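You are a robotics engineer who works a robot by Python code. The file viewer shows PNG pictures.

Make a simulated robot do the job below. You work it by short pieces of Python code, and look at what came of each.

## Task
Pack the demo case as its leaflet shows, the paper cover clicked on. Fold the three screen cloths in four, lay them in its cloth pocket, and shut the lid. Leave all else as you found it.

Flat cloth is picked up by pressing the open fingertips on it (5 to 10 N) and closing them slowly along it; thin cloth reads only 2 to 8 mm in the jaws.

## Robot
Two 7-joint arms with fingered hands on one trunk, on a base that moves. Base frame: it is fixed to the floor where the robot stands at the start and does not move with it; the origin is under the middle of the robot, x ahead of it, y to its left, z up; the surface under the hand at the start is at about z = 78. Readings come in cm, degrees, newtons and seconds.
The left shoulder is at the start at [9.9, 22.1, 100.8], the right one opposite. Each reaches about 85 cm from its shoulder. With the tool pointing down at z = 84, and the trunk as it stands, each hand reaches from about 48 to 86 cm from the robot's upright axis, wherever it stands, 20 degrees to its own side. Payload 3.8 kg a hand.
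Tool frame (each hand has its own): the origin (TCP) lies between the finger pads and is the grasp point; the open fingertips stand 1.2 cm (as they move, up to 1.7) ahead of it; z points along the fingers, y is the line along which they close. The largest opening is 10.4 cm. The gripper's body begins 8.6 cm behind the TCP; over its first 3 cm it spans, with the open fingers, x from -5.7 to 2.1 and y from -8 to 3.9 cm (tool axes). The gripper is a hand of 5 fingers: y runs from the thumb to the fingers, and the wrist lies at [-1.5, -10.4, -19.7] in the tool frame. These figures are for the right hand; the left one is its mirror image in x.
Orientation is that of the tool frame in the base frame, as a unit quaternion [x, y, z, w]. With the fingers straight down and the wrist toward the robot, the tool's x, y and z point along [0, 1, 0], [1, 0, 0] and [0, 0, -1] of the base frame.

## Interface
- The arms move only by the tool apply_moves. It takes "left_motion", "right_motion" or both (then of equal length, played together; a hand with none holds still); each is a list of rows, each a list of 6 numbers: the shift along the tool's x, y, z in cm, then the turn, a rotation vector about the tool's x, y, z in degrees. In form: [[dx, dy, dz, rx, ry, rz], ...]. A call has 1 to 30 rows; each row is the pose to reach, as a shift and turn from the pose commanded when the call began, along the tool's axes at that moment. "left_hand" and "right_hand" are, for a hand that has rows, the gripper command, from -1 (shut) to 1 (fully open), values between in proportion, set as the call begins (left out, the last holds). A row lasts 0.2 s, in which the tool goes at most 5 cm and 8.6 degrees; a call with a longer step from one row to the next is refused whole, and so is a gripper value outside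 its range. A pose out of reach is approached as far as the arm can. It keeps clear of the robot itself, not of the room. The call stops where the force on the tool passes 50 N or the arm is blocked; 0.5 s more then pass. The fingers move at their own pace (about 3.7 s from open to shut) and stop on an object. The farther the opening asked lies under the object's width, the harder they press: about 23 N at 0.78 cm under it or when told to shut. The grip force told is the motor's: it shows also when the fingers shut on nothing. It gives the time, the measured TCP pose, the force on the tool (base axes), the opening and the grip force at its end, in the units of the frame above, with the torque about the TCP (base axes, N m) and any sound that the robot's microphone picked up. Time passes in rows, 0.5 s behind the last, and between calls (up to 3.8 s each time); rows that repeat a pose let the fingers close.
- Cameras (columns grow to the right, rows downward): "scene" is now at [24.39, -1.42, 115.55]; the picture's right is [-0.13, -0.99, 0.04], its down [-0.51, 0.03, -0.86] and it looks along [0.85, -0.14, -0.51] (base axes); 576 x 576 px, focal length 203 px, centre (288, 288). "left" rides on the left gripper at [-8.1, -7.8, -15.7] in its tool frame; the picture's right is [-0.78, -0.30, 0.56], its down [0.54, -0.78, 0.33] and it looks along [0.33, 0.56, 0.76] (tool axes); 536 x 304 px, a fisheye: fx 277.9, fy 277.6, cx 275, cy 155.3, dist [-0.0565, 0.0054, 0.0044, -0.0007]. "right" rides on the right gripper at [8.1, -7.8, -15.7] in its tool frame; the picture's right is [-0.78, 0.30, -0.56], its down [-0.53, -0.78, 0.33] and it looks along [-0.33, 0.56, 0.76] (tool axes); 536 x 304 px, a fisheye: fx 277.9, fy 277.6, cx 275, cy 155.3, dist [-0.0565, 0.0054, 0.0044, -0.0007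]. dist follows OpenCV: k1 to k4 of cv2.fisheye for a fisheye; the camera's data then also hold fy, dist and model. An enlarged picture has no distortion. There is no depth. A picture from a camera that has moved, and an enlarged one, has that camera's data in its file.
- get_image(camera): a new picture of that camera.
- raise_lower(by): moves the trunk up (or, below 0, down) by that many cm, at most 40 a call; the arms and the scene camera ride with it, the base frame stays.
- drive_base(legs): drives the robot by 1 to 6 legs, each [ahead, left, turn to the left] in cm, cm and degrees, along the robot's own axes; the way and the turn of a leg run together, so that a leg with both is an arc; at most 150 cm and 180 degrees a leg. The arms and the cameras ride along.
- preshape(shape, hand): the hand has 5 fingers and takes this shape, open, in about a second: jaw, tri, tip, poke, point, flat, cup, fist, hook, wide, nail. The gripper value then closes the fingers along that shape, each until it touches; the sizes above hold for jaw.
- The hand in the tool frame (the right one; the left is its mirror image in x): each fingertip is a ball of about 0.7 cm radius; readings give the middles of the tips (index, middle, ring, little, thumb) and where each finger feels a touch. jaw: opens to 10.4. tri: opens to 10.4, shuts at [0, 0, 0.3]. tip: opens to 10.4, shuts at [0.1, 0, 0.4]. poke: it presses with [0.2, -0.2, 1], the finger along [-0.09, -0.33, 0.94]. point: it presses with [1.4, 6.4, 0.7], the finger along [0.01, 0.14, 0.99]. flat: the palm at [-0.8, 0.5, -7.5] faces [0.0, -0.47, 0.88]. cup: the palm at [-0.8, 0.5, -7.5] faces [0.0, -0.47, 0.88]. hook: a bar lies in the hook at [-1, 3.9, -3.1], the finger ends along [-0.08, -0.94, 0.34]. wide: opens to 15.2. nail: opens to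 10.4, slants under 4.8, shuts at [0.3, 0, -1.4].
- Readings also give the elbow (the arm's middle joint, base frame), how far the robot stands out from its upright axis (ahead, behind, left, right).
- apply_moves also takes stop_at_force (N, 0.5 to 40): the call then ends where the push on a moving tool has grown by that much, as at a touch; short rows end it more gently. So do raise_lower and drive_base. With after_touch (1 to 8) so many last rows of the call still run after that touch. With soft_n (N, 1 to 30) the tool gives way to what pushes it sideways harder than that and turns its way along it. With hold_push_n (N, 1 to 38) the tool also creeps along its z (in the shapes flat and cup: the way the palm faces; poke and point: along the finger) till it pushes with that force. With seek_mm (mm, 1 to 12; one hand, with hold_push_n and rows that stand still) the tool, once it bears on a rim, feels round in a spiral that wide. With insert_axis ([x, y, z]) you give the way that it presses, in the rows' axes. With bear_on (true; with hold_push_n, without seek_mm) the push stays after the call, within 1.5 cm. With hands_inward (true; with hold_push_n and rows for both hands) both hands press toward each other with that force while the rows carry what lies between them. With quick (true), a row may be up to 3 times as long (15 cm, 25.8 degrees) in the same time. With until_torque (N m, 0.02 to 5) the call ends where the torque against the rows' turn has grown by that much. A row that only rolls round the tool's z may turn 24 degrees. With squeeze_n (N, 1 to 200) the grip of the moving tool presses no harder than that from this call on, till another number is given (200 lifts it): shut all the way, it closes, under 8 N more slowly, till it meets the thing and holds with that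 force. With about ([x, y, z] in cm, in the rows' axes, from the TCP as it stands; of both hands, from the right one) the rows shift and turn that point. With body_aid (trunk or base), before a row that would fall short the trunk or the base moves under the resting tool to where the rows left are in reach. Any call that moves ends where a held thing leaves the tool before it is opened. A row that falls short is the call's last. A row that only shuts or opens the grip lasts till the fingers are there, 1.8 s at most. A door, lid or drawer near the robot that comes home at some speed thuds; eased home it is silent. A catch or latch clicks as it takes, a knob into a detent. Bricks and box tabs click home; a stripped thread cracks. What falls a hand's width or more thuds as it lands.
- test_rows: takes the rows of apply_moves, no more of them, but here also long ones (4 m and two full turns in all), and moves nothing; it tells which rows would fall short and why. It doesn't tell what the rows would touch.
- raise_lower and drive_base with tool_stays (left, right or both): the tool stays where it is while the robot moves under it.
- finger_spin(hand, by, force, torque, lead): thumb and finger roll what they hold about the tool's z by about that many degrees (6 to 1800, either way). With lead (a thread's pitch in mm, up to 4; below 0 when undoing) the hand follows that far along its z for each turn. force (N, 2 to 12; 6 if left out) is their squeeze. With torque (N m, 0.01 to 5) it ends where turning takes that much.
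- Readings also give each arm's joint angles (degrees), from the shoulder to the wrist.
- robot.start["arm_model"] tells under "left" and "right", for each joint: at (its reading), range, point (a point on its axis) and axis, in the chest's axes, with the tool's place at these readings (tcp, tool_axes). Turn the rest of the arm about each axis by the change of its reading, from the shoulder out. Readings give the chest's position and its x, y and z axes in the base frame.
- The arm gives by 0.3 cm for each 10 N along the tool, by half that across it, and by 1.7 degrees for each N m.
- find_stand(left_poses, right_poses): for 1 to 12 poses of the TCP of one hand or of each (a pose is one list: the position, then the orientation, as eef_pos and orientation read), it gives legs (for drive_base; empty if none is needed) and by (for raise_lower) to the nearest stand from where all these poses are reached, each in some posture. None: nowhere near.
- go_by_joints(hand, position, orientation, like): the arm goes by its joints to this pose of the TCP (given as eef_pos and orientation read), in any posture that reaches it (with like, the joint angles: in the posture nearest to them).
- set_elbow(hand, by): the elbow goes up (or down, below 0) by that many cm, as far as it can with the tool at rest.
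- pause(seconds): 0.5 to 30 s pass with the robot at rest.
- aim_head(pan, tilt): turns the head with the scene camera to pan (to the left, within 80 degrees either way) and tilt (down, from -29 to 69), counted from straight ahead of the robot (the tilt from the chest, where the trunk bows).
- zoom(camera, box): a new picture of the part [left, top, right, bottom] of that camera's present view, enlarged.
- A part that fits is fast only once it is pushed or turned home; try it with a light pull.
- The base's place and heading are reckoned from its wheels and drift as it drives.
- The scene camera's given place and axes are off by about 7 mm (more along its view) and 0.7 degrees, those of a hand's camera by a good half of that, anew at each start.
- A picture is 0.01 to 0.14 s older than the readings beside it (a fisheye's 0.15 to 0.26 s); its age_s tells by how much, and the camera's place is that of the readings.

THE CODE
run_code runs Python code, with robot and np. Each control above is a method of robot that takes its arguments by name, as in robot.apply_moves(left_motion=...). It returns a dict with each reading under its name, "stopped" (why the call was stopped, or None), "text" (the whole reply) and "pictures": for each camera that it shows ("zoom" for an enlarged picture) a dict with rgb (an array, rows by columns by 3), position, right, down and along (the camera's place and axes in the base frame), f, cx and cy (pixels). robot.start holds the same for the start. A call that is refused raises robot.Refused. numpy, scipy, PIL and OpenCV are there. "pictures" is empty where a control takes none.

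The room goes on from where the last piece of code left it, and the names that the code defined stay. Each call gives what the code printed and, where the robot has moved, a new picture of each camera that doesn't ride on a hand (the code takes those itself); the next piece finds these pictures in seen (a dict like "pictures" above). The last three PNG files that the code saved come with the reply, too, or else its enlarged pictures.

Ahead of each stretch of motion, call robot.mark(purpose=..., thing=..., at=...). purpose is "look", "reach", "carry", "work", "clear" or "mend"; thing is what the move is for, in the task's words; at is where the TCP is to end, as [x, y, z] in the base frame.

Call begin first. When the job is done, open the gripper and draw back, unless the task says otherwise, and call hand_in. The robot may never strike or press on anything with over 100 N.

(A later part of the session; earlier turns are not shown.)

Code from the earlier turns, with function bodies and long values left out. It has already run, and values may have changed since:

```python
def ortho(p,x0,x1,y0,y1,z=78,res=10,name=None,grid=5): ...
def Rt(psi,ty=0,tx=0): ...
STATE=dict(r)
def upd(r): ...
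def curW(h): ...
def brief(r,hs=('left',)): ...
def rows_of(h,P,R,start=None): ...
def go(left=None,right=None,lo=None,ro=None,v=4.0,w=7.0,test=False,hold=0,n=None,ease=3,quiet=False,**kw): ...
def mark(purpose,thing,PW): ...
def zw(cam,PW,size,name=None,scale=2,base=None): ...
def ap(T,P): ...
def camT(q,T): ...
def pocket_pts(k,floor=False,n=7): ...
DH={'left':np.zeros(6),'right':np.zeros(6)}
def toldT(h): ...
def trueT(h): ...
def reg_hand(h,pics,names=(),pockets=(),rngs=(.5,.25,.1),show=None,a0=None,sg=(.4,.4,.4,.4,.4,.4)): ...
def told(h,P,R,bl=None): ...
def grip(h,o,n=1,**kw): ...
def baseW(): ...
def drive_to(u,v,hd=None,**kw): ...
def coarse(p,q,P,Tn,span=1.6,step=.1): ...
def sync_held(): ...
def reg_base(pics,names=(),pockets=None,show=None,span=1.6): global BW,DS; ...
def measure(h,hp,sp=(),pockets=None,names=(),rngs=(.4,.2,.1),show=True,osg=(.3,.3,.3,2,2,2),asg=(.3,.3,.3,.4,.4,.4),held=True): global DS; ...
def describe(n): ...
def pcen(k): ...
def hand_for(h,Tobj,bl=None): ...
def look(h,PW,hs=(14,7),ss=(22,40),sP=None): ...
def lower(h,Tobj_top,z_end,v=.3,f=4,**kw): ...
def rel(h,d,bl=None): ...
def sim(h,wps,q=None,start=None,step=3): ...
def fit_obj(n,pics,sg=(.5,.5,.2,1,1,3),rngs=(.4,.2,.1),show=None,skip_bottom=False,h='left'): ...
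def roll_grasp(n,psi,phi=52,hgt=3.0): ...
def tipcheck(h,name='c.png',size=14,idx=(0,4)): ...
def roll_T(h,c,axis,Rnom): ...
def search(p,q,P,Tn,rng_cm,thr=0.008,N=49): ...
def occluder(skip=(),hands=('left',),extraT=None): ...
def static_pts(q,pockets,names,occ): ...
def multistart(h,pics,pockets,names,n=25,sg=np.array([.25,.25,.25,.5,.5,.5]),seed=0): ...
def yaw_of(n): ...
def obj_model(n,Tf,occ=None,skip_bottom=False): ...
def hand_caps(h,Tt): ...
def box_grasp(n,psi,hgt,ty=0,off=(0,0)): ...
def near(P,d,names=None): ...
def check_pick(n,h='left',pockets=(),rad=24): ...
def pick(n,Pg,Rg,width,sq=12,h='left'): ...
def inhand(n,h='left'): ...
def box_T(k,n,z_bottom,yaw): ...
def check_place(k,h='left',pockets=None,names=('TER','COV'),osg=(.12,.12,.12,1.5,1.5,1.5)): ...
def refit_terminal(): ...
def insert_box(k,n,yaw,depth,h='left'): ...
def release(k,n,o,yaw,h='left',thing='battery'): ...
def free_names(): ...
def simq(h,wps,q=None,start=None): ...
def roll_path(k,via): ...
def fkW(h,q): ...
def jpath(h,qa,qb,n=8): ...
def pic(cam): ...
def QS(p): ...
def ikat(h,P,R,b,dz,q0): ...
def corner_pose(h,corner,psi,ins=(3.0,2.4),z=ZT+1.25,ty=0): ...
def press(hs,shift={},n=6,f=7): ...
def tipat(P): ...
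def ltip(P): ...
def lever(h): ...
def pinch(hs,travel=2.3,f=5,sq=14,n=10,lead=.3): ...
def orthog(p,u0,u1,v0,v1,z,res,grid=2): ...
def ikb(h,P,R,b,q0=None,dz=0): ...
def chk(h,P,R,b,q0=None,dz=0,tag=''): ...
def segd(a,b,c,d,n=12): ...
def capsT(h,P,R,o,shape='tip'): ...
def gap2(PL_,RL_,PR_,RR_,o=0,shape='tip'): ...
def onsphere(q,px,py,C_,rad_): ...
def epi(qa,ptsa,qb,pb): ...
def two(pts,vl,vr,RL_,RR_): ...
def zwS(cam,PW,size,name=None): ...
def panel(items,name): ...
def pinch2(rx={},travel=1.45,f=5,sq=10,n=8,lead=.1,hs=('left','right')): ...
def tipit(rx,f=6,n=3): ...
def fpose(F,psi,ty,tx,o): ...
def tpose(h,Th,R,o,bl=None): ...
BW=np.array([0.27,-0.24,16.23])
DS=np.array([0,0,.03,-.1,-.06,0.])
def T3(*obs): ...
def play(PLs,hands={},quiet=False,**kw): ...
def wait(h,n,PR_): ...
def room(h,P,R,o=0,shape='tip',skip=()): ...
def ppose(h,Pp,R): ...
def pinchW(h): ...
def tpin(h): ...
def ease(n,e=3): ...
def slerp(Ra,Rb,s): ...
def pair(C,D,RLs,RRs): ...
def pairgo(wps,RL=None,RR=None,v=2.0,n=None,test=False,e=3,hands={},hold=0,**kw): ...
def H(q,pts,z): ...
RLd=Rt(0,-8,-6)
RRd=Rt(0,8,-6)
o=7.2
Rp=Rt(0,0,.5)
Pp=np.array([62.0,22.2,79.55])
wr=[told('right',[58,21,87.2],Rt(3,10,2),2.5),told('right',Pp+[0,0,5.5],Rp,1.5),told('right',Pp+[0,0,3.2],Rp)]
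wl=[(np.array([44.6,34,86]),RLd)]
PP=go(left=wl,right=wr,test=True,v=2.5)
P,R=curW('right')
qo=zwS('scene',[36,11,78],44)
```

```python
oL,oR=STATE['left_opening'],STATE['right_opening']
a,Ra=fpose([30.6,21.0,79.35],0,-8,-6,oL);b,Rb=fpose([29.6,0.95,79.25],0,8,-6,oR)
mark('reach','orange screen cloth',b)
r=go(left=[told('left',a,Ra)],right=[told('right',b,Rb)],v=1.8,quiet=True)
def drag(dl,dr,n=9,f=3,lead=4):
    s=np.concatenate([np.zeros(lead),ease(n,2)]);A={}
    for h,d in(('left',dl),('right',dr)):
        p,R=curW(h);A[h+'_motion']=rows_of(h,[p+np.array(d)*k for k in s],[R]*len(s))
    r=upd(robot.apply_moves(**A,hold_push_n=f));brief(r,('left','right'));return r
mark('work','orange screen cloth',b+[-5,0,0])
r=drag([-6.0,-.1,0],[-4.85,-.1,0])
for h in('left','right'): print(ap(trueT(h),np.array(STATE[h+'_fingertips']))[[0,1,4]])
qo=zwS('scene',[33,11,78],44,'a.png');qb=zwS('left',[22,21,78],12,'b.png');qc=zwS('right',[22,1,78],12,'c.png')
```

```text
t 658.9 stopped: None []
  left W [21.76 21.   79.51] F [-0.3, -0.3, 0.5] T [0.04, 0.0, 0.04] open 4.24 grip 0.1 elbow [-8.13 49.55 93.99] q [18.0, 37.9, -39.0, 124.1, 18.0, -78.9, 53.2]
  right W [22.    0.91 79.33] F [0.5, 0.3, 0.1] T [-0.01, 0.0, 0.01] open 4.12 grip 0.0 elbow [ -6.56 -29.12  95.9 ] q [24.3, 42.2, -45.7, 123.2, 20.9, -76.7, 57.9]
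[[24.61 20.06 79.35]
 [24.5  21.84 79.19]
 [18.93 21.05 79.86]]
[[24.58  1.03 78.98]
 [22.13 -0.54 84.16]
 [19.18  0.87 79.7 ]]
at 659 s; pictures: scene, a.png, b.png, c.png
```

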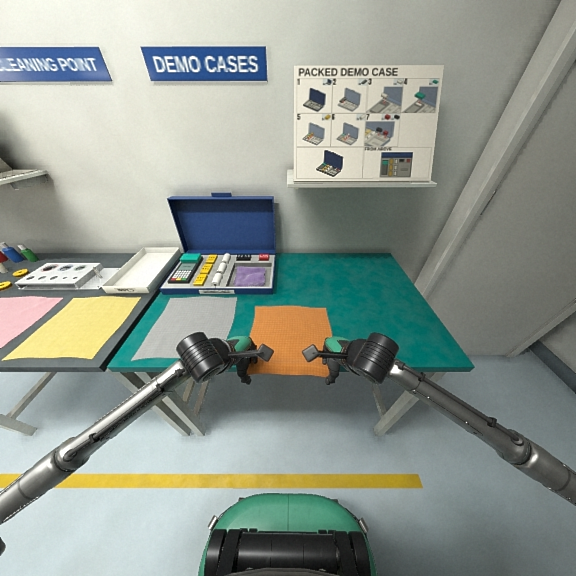

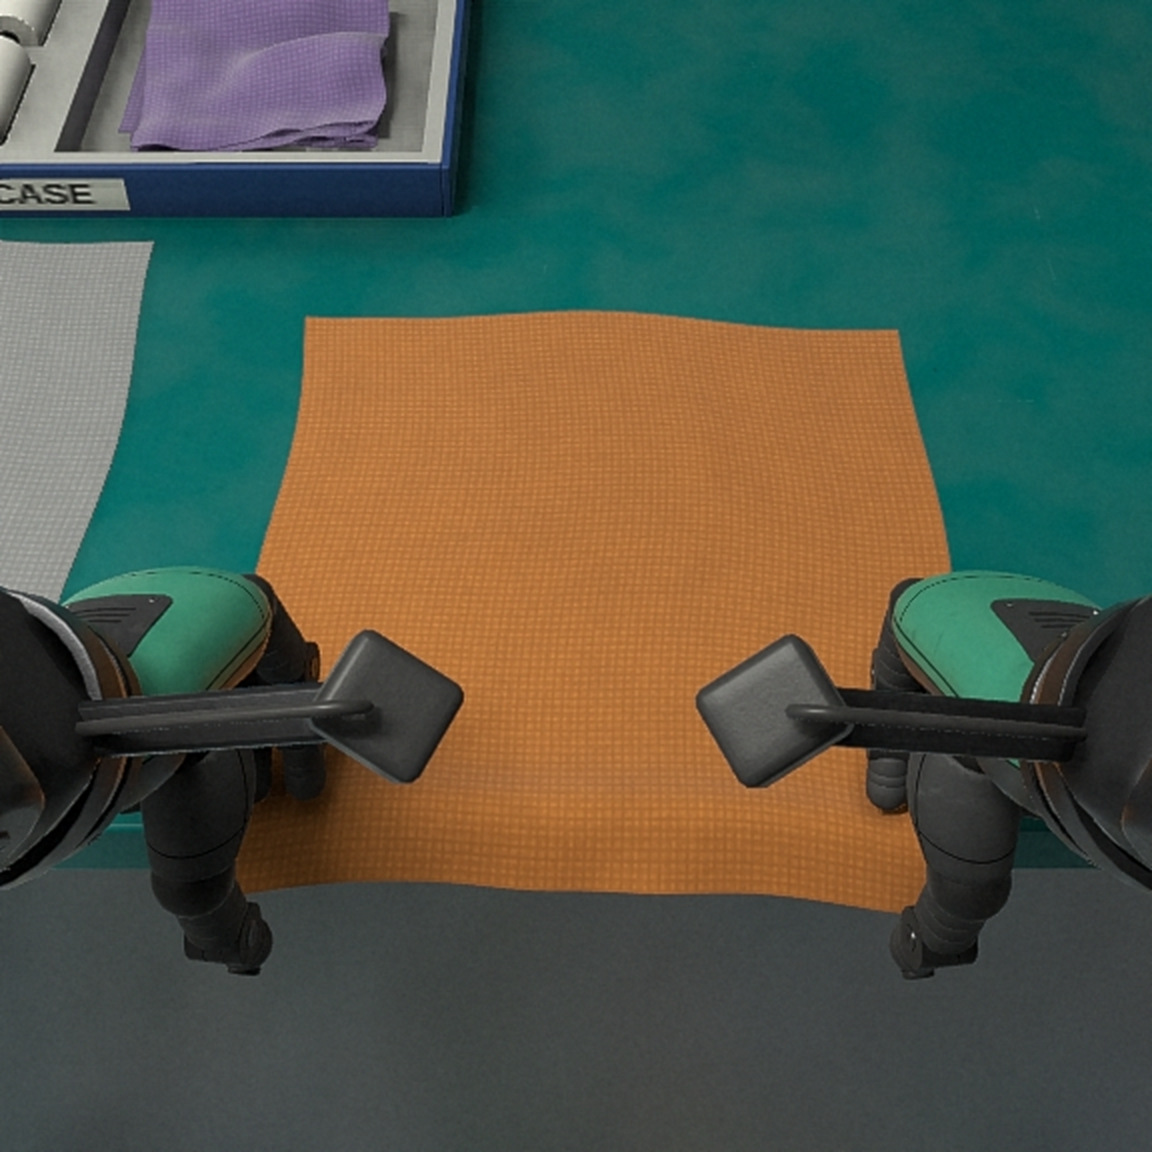

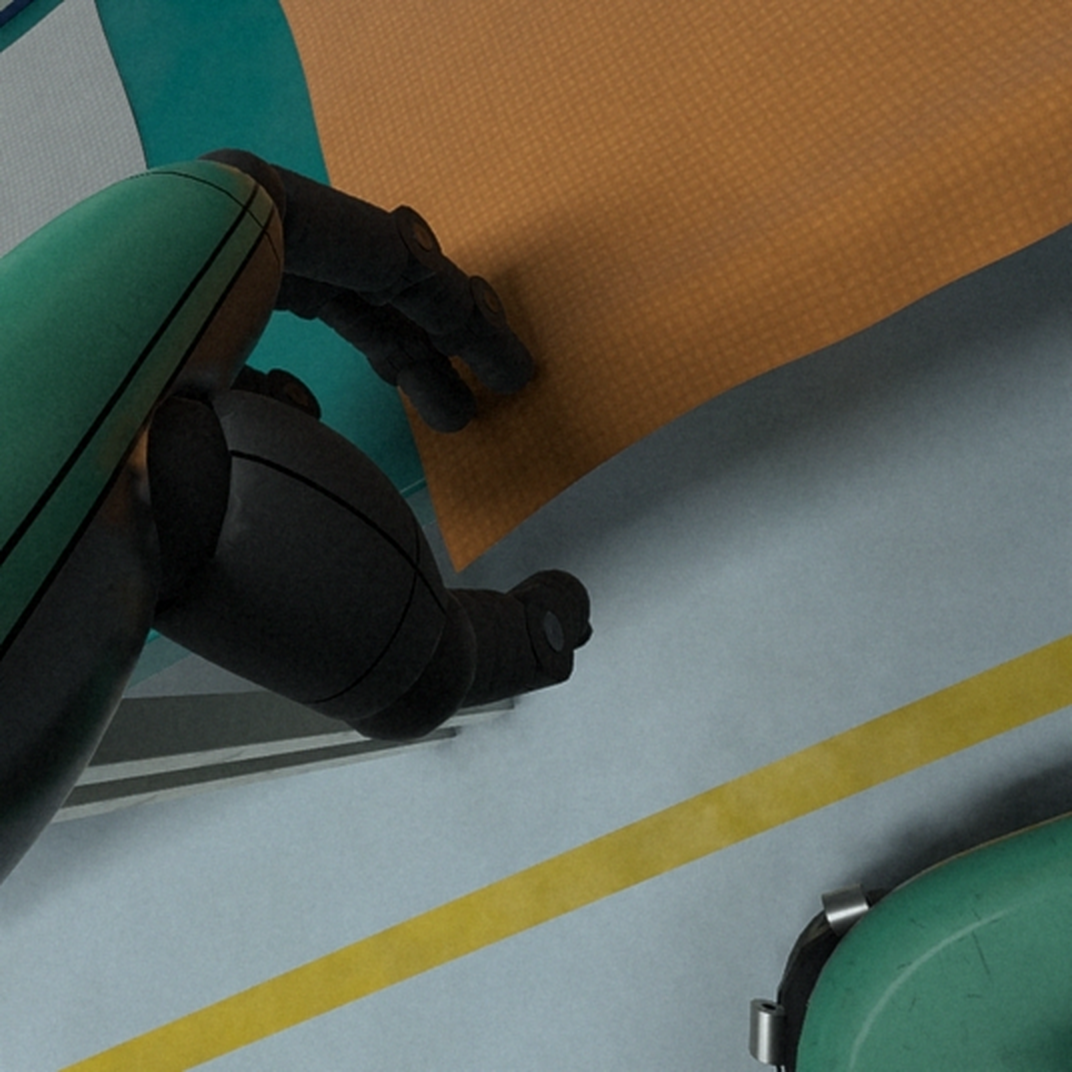

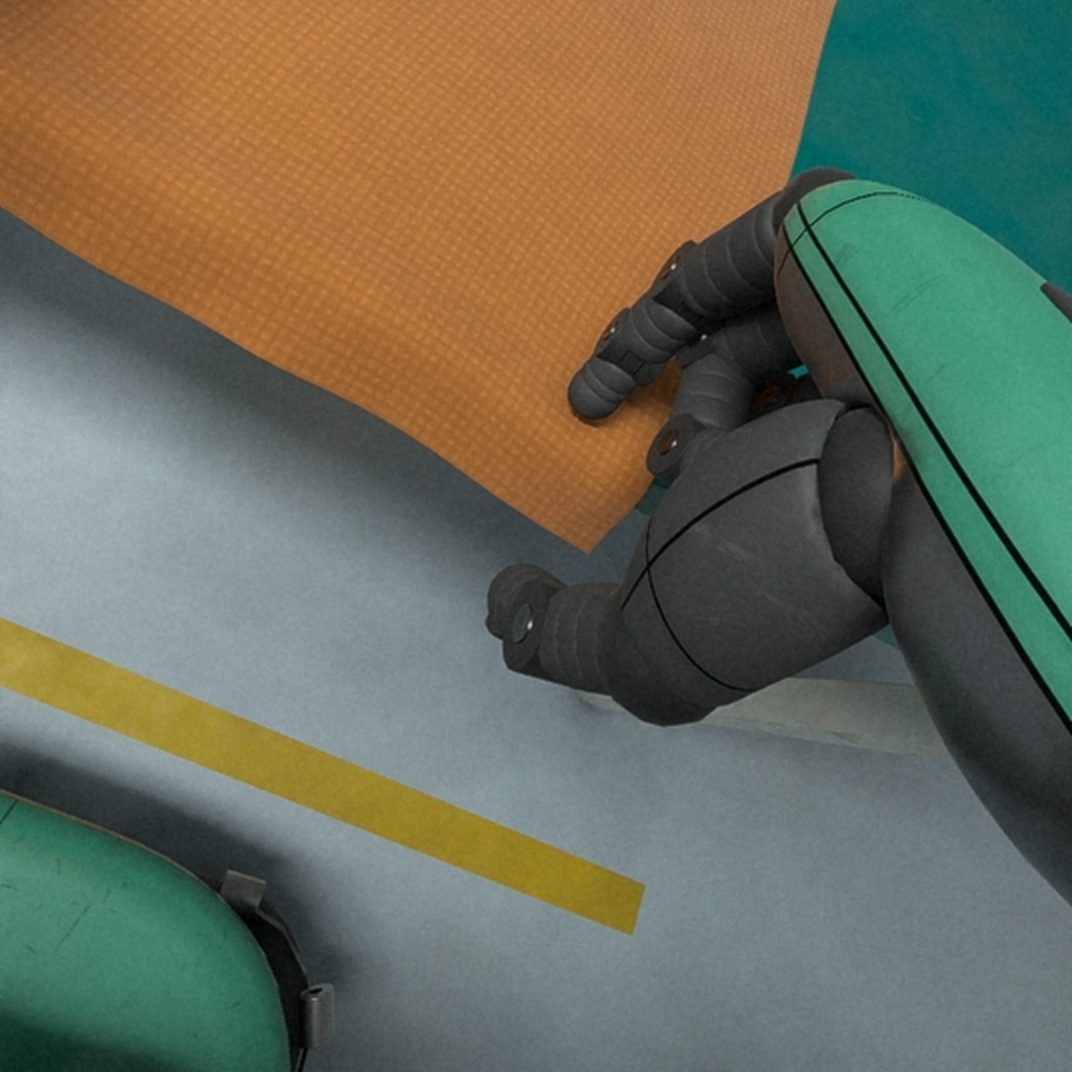

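```python
H(qo,[(306,317),(898,331)],78.15)
for z in(78.1,77.5,77,76.5):
    print(z);H(qb,[(457,571),(600,465)],z);H(qc,[(588,552),(480,485)],z);H(qo,[(250,891),(900,912),(576,890)],z)
H(qb,[(425,483)],78.1);H(qc,[(637,510)],78.1)
```

```text
(306, 317) [46.2  23.01 78.15]
(898, 331) [45.46 -1.85 78.15]
78.1
(457, 571) [21.1  23.43 78.1 ]
(600, 465) [21.75 19.21 78.1 ]
(588, 552) [21.15 -0.73 78.1 ]
(480, 485) [21.38  2.45 78.1 ]
(250, 891) [21.34 21.58 78.1 ]
(900, 912) [20.76  1.41 78.1 ]
(576, 890) [21.42 11.41 78.1 ]
77.5
(457, 571) [21.27 23.69 77.5 ]
(600, 465) [21.94 19.32 77.5 ]
(588, 552) [21.32 -0.96 77.5 ]
(480, 485) [21.56  2.32 77.5 ]
(250, 891) [21.63 21.7  77.5 ]
(900, 912) [21.05  1.3  77.5 ]
(576, 890) [21.71 11.42 77.5 ]
77
(457, 571) [21.41 23.9  77.  ]
(600, 465) [22.09 19.42 77.  ]
(588, 552) [21.46 -1.16 77.  ]
(480, 485) [21.7   2.21 77.  ]
(250, 891) [21.88 21.8  77.  ]
(900, 912) [21.3   1.21 77.  ]
(576, 890) [21.96 11.42 77.  ]
76.5
(457, 571) [21.55 24.12 76.5 ]
(600, 465) [22.25 19.52 76.5 ]
(588, 552) [21.59 -1.35 76.5 ]
(480, 485) [21.84  2.1  76.5 ]
(250, 891) [22.13 21.9  76.5 ]
(900, 912) [21.54  1.12 76.5 ]
(576, 890) [22.21 11.43 76.5 ]
(425, 483) [23.46 23.46 78.1 ]
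(637, 510) [22.71 -1.59 78.1 ]
at 659 s; pictures: none, as the robot has not moved
```

```python
RLs=Rt(0,-8,47);RRs=Rt(0,8,47);o=4.2
def scoop_path(h,R,v,uT,zT):
    p,R0=curW(h)
    return [(p+[-.2,0,.7],R0,.4),tpose(h,[19.2,v,75.45],R,o,.6),tpose(h,[min(uT,21.9),v,75.25],R,o,.6),tpose(h,[min(uT,22.0),v,77.4],R,o,.4),tpose(h,[uT,v,zT],R,o)]
wl=scoop_path('left',RLs,21.5,22.25,78.3);wr=scoop_path('right',RRs,.75,21.7,78.2)
PP=go(left=wl,right=wr,test=True,v=1.3,w=7)
print(min(gap2(a,b,c,d,4.2,'tri')[0] for a,b,c,d in zip(*PP['left'],*PP['right'])))
for h in PP:
    print(np.array([np.concatenate([(p+DH[h][:3]+R@np.array([0,sg*2.9,.35]))[[0,2]] for sg in(-1,1)]) for p,R in zip(*PP[h])]).round(1).tolist())
```

```text
14 rows: every row is in reach
left 
-0.2
[[18.8, 80.2, 24.6, 79.6], [18.7, 80.0, 24.5, 79.8], [18.7, 79.3, 24.4, 79.8], [18.7, 78.6, 24.3, 79.8], [18.7, 77.9, 24.2, 79.8], [18.8, 77.3, 24.0, 79.8], [18.9, 76.6, 23.8, 79.8], [19.1, 76.0, 23.5, 79.7], [19.7, 75.4, 23.6, 79.6], [21.0, 75.3, 24.9, 79.5], [22.0, 75.7, 25.9, 79.9], [22.0, 77.0, 26.0, 81.2], [22.2, 77.9, 26.1, 82.1], [22.3, 78.3, 26.2, 82.5]]
[[19.1, 80.0, 24.8, 79.4], [18.9, 79.8, 24.7, 79.7], [18.8, 79.2, 24.6, 79.7], [18.8, 78.5, 24.5, 79.7], [18.8, 77.9, 24.3, 79.7], [18.9, 77.3, 24.1, 79.7], [19.0, 76.7, 23.9, 79.7], [19.1, 76.1, 23.6, 79.7], [19.5, 75.5, 23.5, 79.6], [20.7, 75.3, 24.6, 79.5], [21.7, 75.7, 25.7, 79.9], [21.7, 76.9, 25.7, 81.1], [21.7, 77.7, 25.7, 82.0], [21.7, 78.2, 25.7, 82.4]]
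at 659 s; pictures: scene
```

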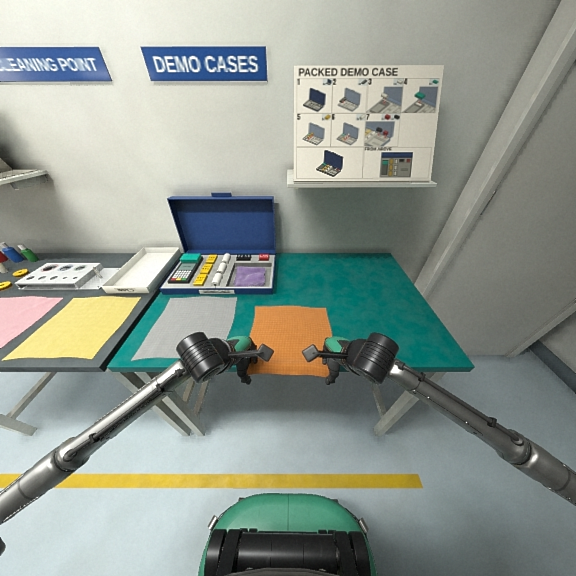

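```python
RLs=Rt(-4,-8,47);RRs=Rt(4,8,47)
wl=scoop_path('left',RLs,21.55,22.25,78.3);wr=scoop_path('right',RRs,.7,21.7,78.2)
print(gap2(wl[-1][0],RLs,wr[-1][0],RRs,4.2,'tri'))
mark('reach','orange screen cloth',wr[-1][0])
r=go(left=wl,right=wr,v=1.3,w=7)
qo=zwS('scene',[24,11,78],32,'a.png');qb=zwS('left',[22.5,21.5,79],9,'b.png');qc=zwS('right',[22.5,.7,79],9,'c.png')
```

```text
(np.float64(2.2), (16, 16))
t 662.2 stopped: None []
  left W [23.85 21.68 80.3 ] F [-0.8, -0.1, 0.1] T [0.0, -0.01, 0.01] open 4.18 grip 0.1 elbow [-19.75  48.66  92.78] q [-9.4, 35.6, -39.1, 118.7, -73.1, -42.5, 101.5]
  right W [23.4   0.45 80.2 ] F [0.1, 0.4, -0.2] T [0.03, -0.06, 0.0] open 4.2 grip 0.0 elbow [-17.17 -28.72  93.91] q [-2.2, 41.6, -48.3, 118.6, -71.0, -49.6, 105.4]
at 662 s; pictures: scene, a.png, b.png, c.png
```

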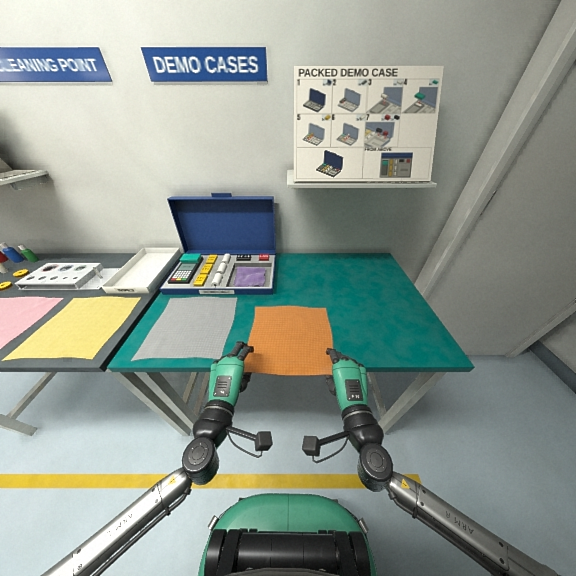

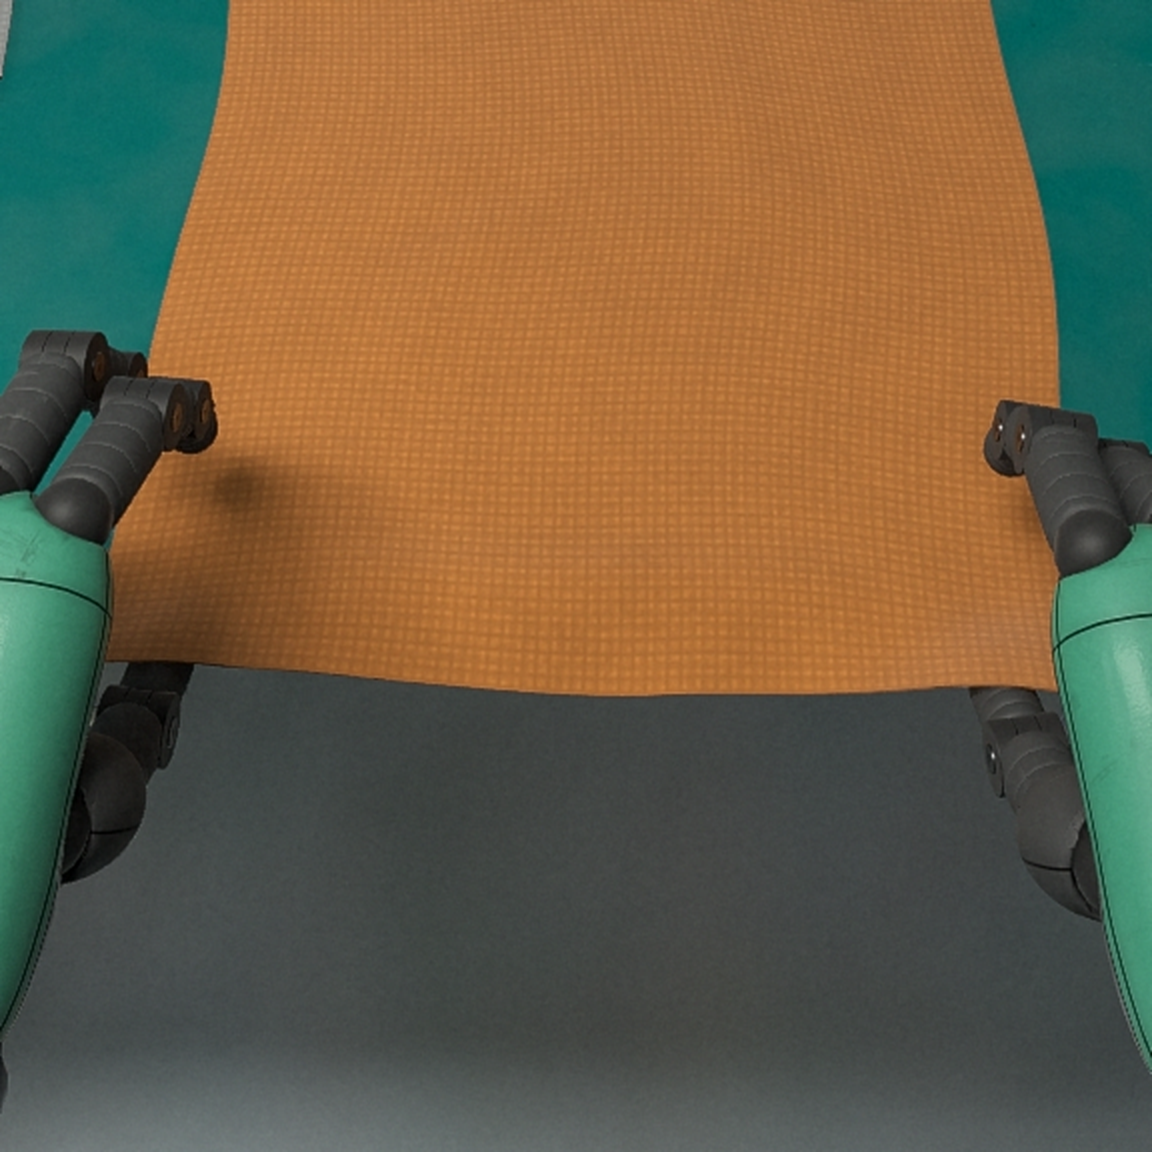

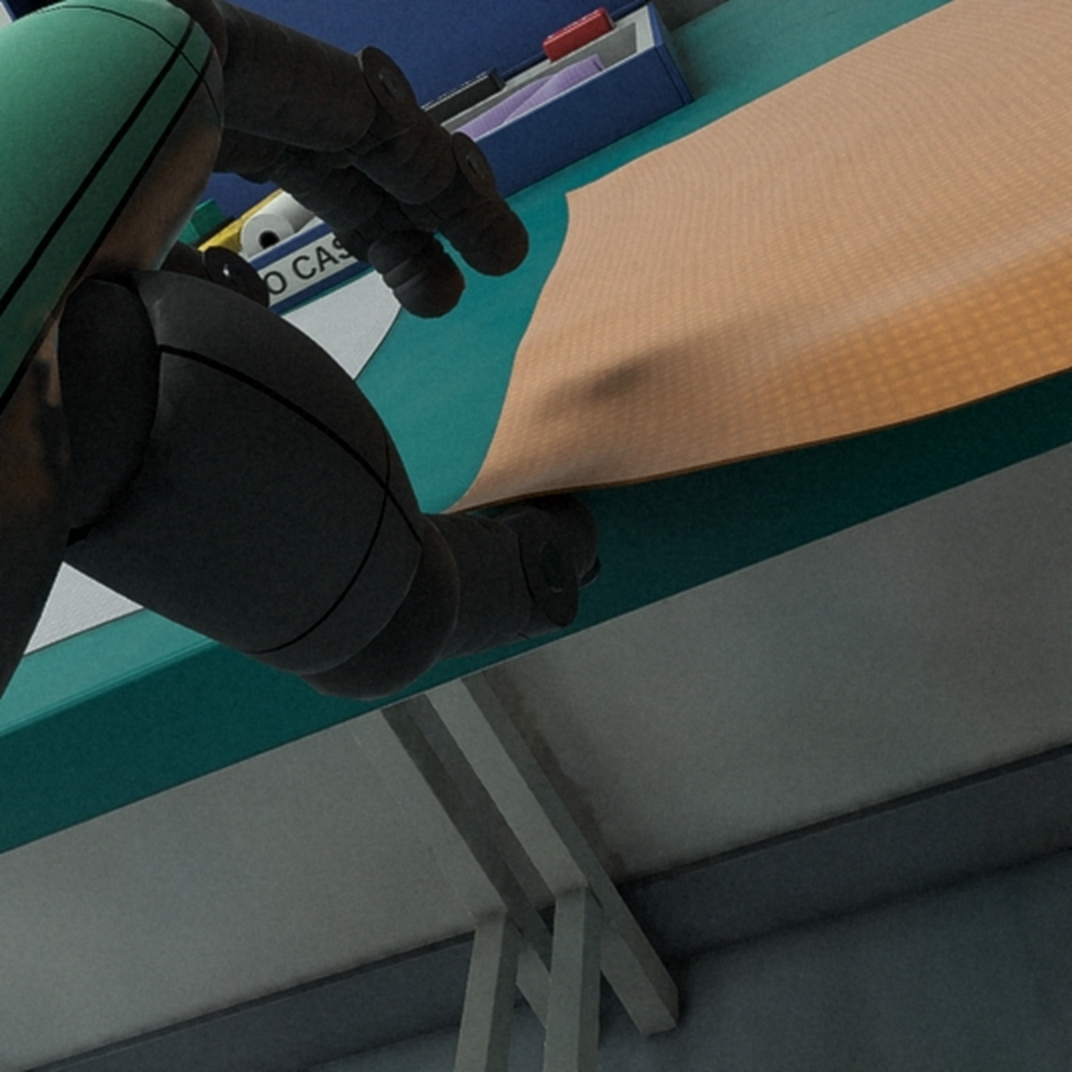

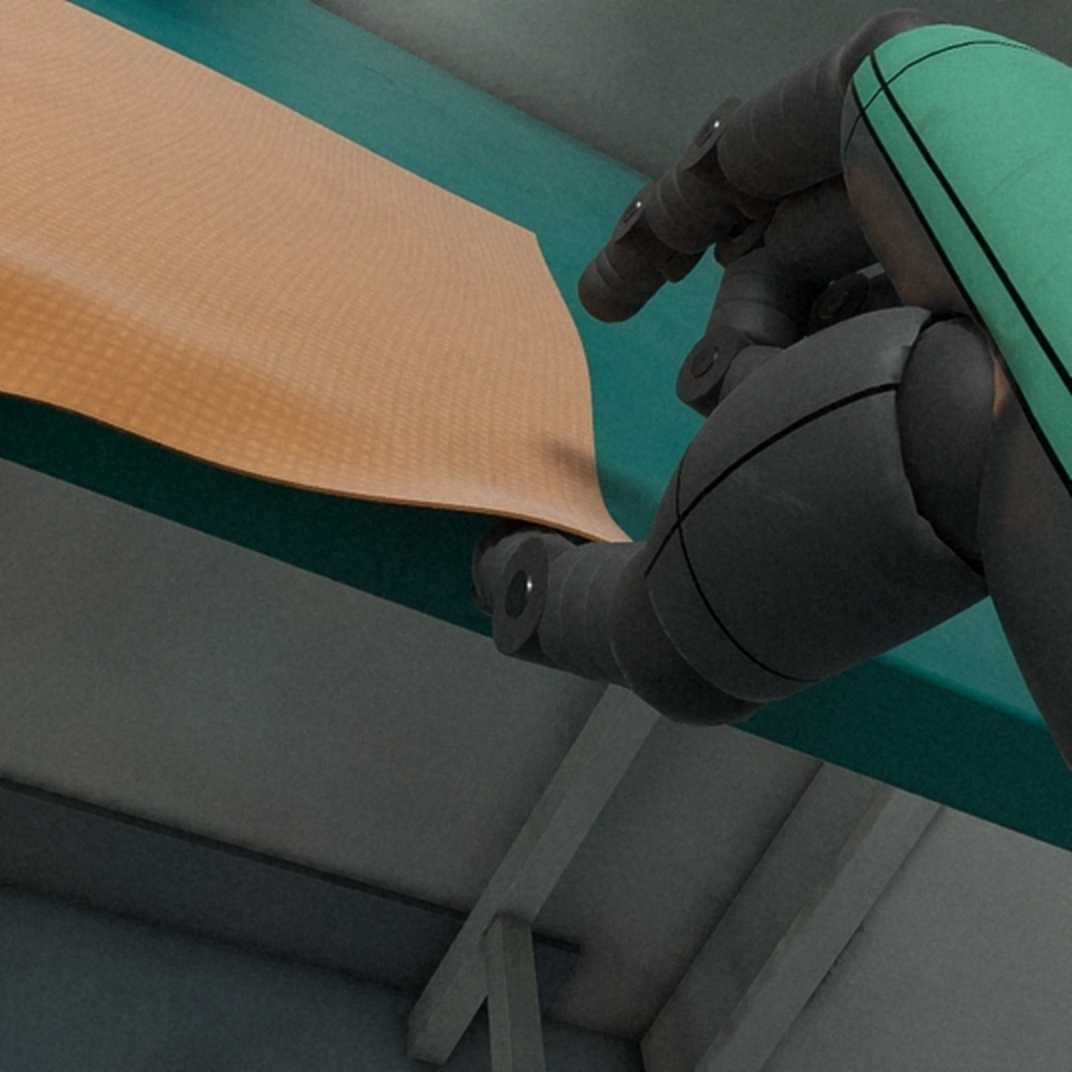

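```python
H(qo,[(160,661),(1005,686)],79.15)
for h in('left','right'): print(ap(trueT(h),np.array(STATE[h+'_fingertips']))[4])
def closeT(n=9,tr=1.75,sq=10):
    rows=[[0,-min(tr,.25*k),0,0,0,0] for k in range(1,n+1)]
    r=upd(robot.apply_moves(left_motion=rows,right_motion=rows,left_hand=-1,right_hand=-1,squeeze_n=sq));brief(r,('left','right'))
    for h in('left','right'): print(np.array(STATE[h+'_fingertips'])[[0,1,4]].tolist(),pinchW(h))
closeT()
qo=zwS('scene',[33,11,78],44,'a.png');qb=zwS('left',[22.5,21.5,79],8,'b.png');qc=zwS('right',[22.5,.7,79],8,'c.png')
```

```text
(160, 661) [21.51 21.47 79.15]
(1005, 686) [20.98  1.1  79.15]
[22.11 21.54 78.33]
[21.66  0.63 78.24]
t 664.5 stopped: None [('left_mean force', [0.1, 0.46, 2.72]), ('right_mean force', [0.2, 0.21, -0.18])]
  left W [22.77 21.65 79.11] F [0.8, 0.9, 3.5] T [0.0, 0.02, 0.02] open 0.0 grip 9.8 elbow [-20.39  48.65  92.92] q [-10.8, 35.6, -39.9, 117.4, -77.3, -43.1, 105.2]
  right W [22.17  0.57 78.94] F [0.1, 0.4, -0.2] T [0.03, -0.06, 0.0] open 0.0 grip 7.6 elbow [-17.87 -28.61  93.89] q [-3.7, 41.4, -49.2, 117.3, -74.6, -50.3, 108.2]
[[-1.05, 0.25, 0.39], [0.93, 0.22, 0.52], [-0.02, -0.82, 0.4]] [23.09 21.57 78.93]
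[[0.05, 0.52, 0.39], [-0.83, -0.46, -4.66], [-0.08, -0.79, 0.38]] [22.33  0.71 78.96]
at 665 s; pictures: scene, a.png, b.png, c.png
```

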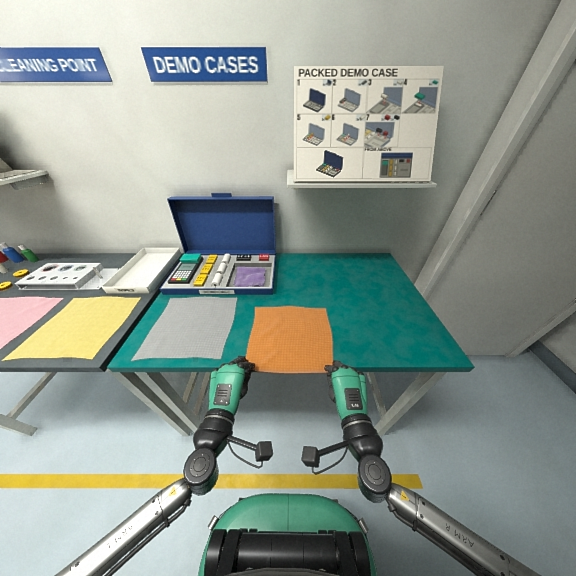

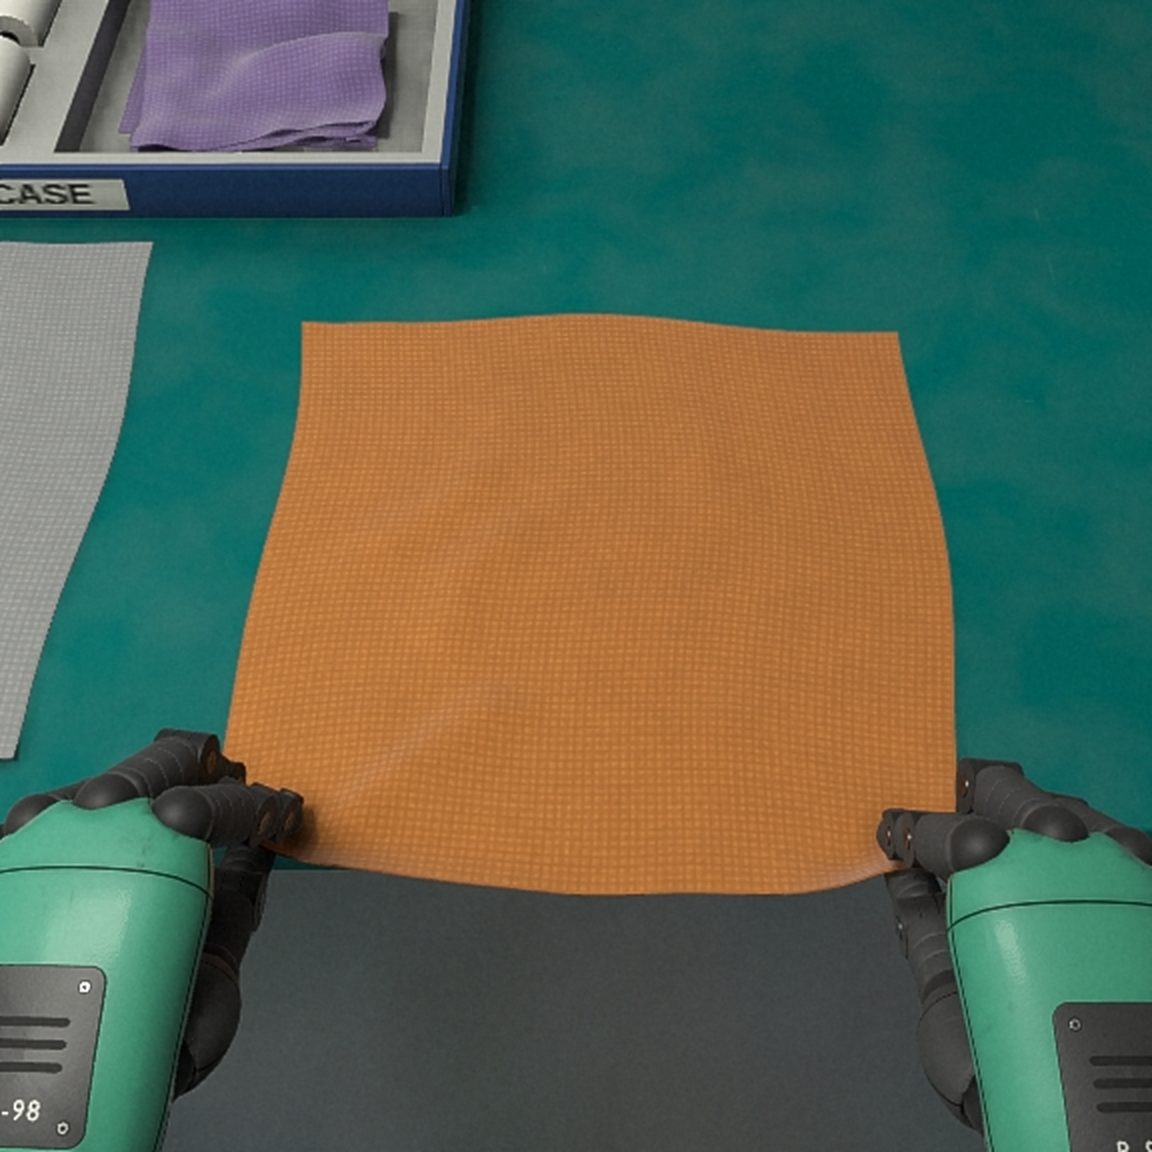

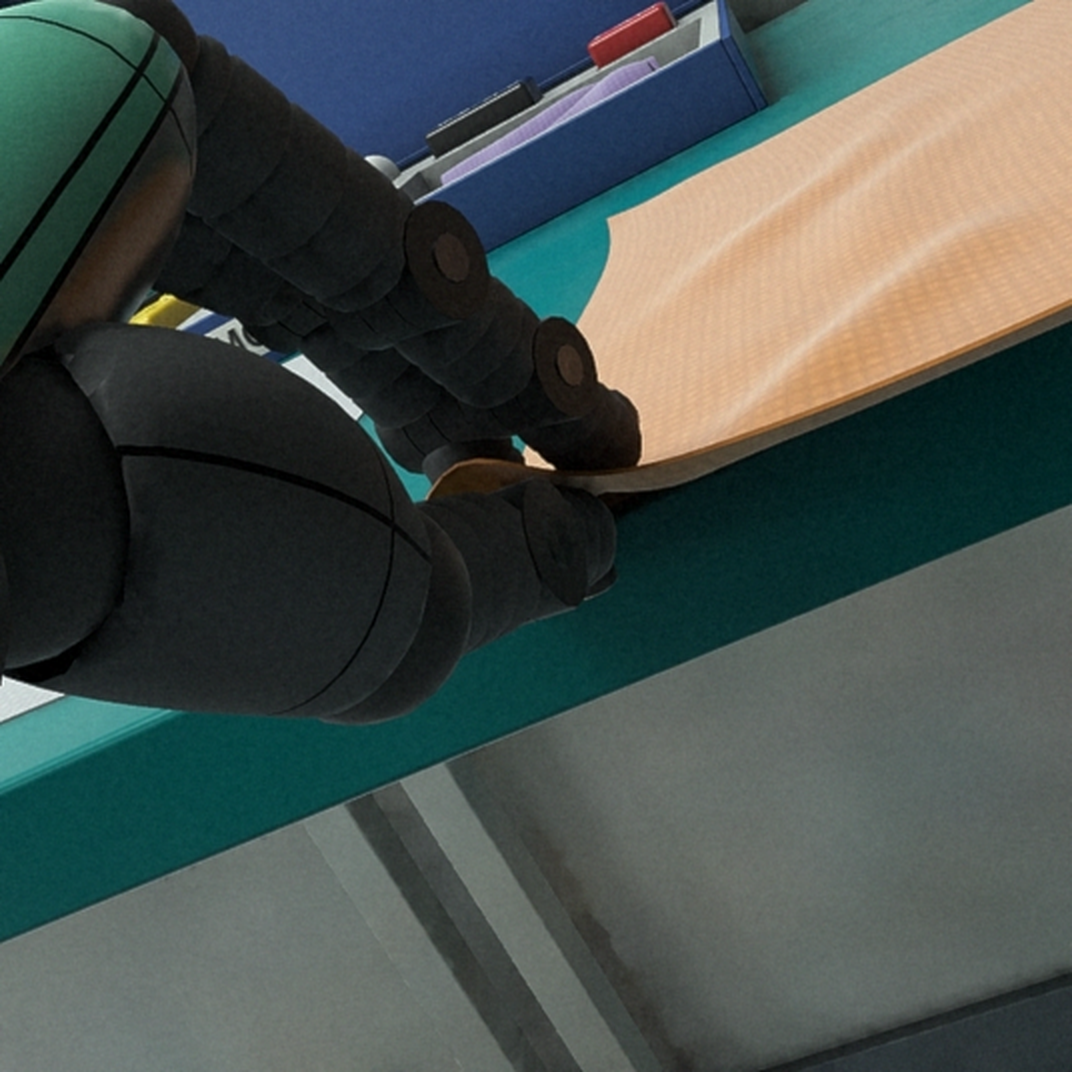

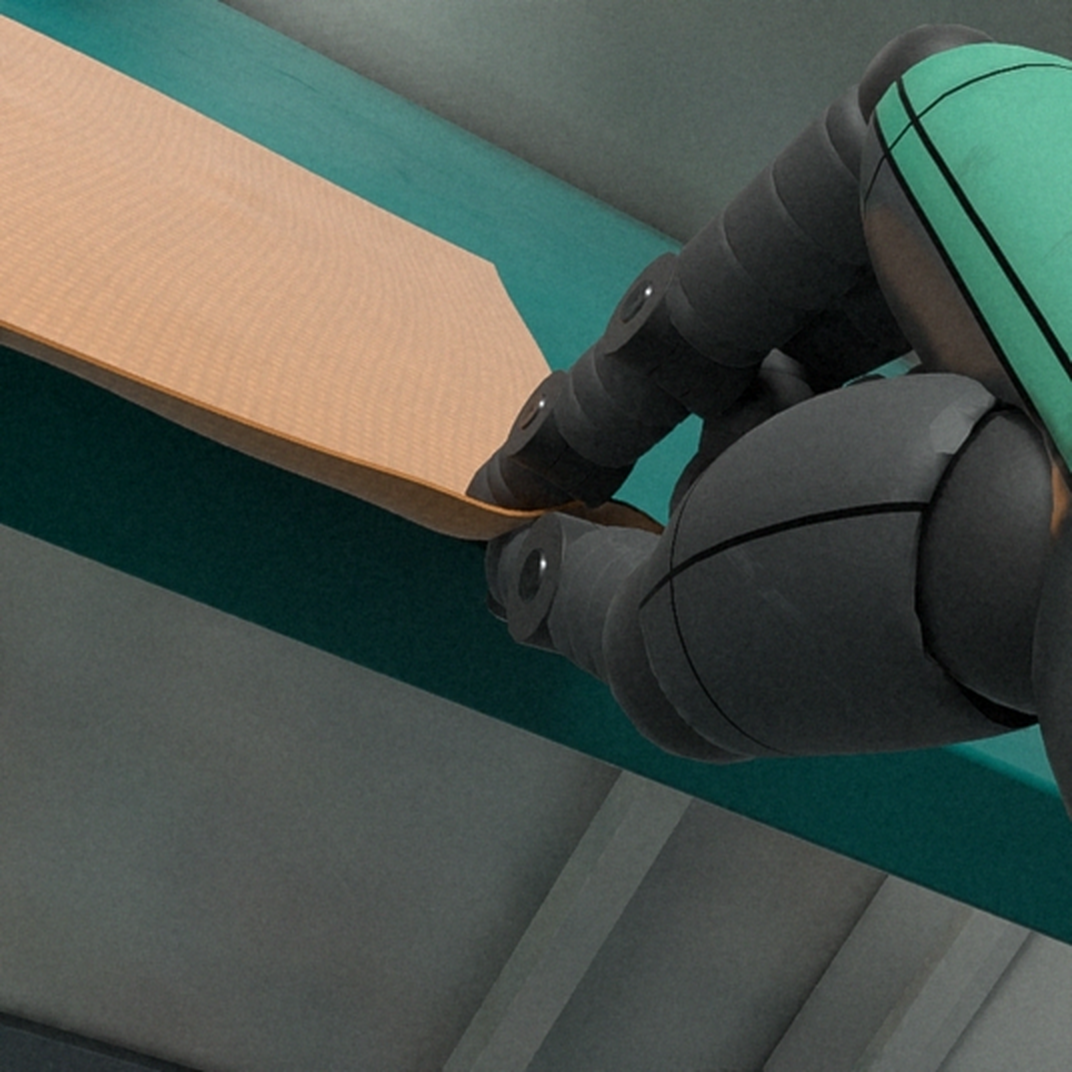

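```python
H(qo,[(302,322),(898,332)],78.15)
PINCH={'left':np.array([-.03,-.25,.45]),'right':np.array([0,-.13,.38])}
def foldarc(uf,R_,c0v,c1v,D0,D1,zend=80.0,uend=None):
    wp=[]
    for th in(25,50,75,100,125,150):
        s=th/172;wp.append(([uf-R_*np.cos(np.radians(th)),c0v+(c1v-c0v)*s,78.7+R_*np.sin(np.radians(th))],np.array(D0)*(1-s)+np.array(D1)*s,1.5))
    wp.append(([uend,c1v,zend],D1));return wp
wp=foldarc(33.1,10.15,11.14,10.55,[.76,20.6,0],[.2,20.6,0],80.05,42.85)
RLo=Rt(-2,-8,-4);RRo=Rt(2,8,-4)
PP=pairgo(wp,RLo,RRo,test=True,v=1.5)
```

```text
(302, 322) [45.91 23.13 78.15]
(898, 332) [45.4  -1.86 78.15]
22 rows; span 20.6 20.93 gap 2.1 room [(0.1, 5, [22.8, 21.5, 78.1]), (-0.0, 5, [22.0, 0.8, 78.1])]
every row is in reach
left
at 665 s; pictures: scene
```

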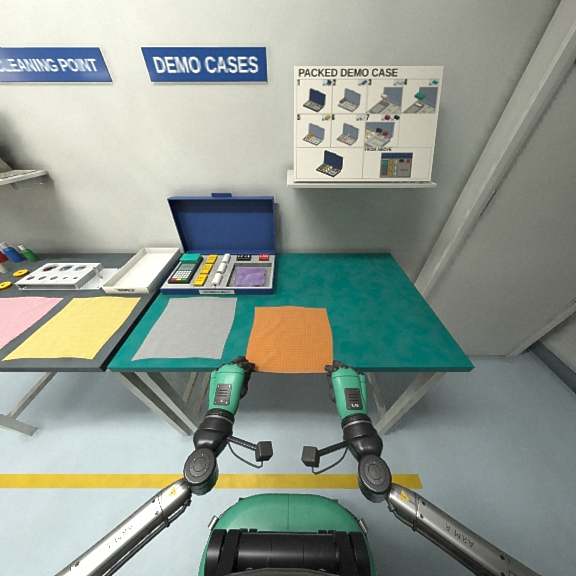

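```python
mark('work','orange screen cloth',[42.85,10.55,80.05])
r=pairgo(wp,RLo,RRo,v=1.5,hold=1)
qo=zwS('scene',[39,11,79],36,'a.png');qb=zwS('left',[40,21,79],14,'b.png');qc=zwS('right',[40,0,79],14,'c.png')
```

```text
t 670.8 stopped: None []
  left W [43.01 20.77 80.11] F [0.0, -0.2, 1.1] T [0.01, -0.01, 0.03] open 0.0 grip 9.8 elbow [ 4.86 40.56 97.2 ] q [47.1, 18.5, -39.1, 75.3, 27.2, -66.4, 32.5]
  right W [42.81  0.16 80.1 ] F [0.1, 0.5, -0.1] T [-0.02, 0.0, 0.0] open 0.0 grip 9.8 elbow [  5.01 -20.5   98.48] q [49.9, 22.8, -45.2, 75.9, 32.3, -64.0, 35.4]
pinches [42.82 20.74 79.99] [42.75  0.21 80.03]
at 674 s; pictures: scene, a.png, b.png, c.png
```

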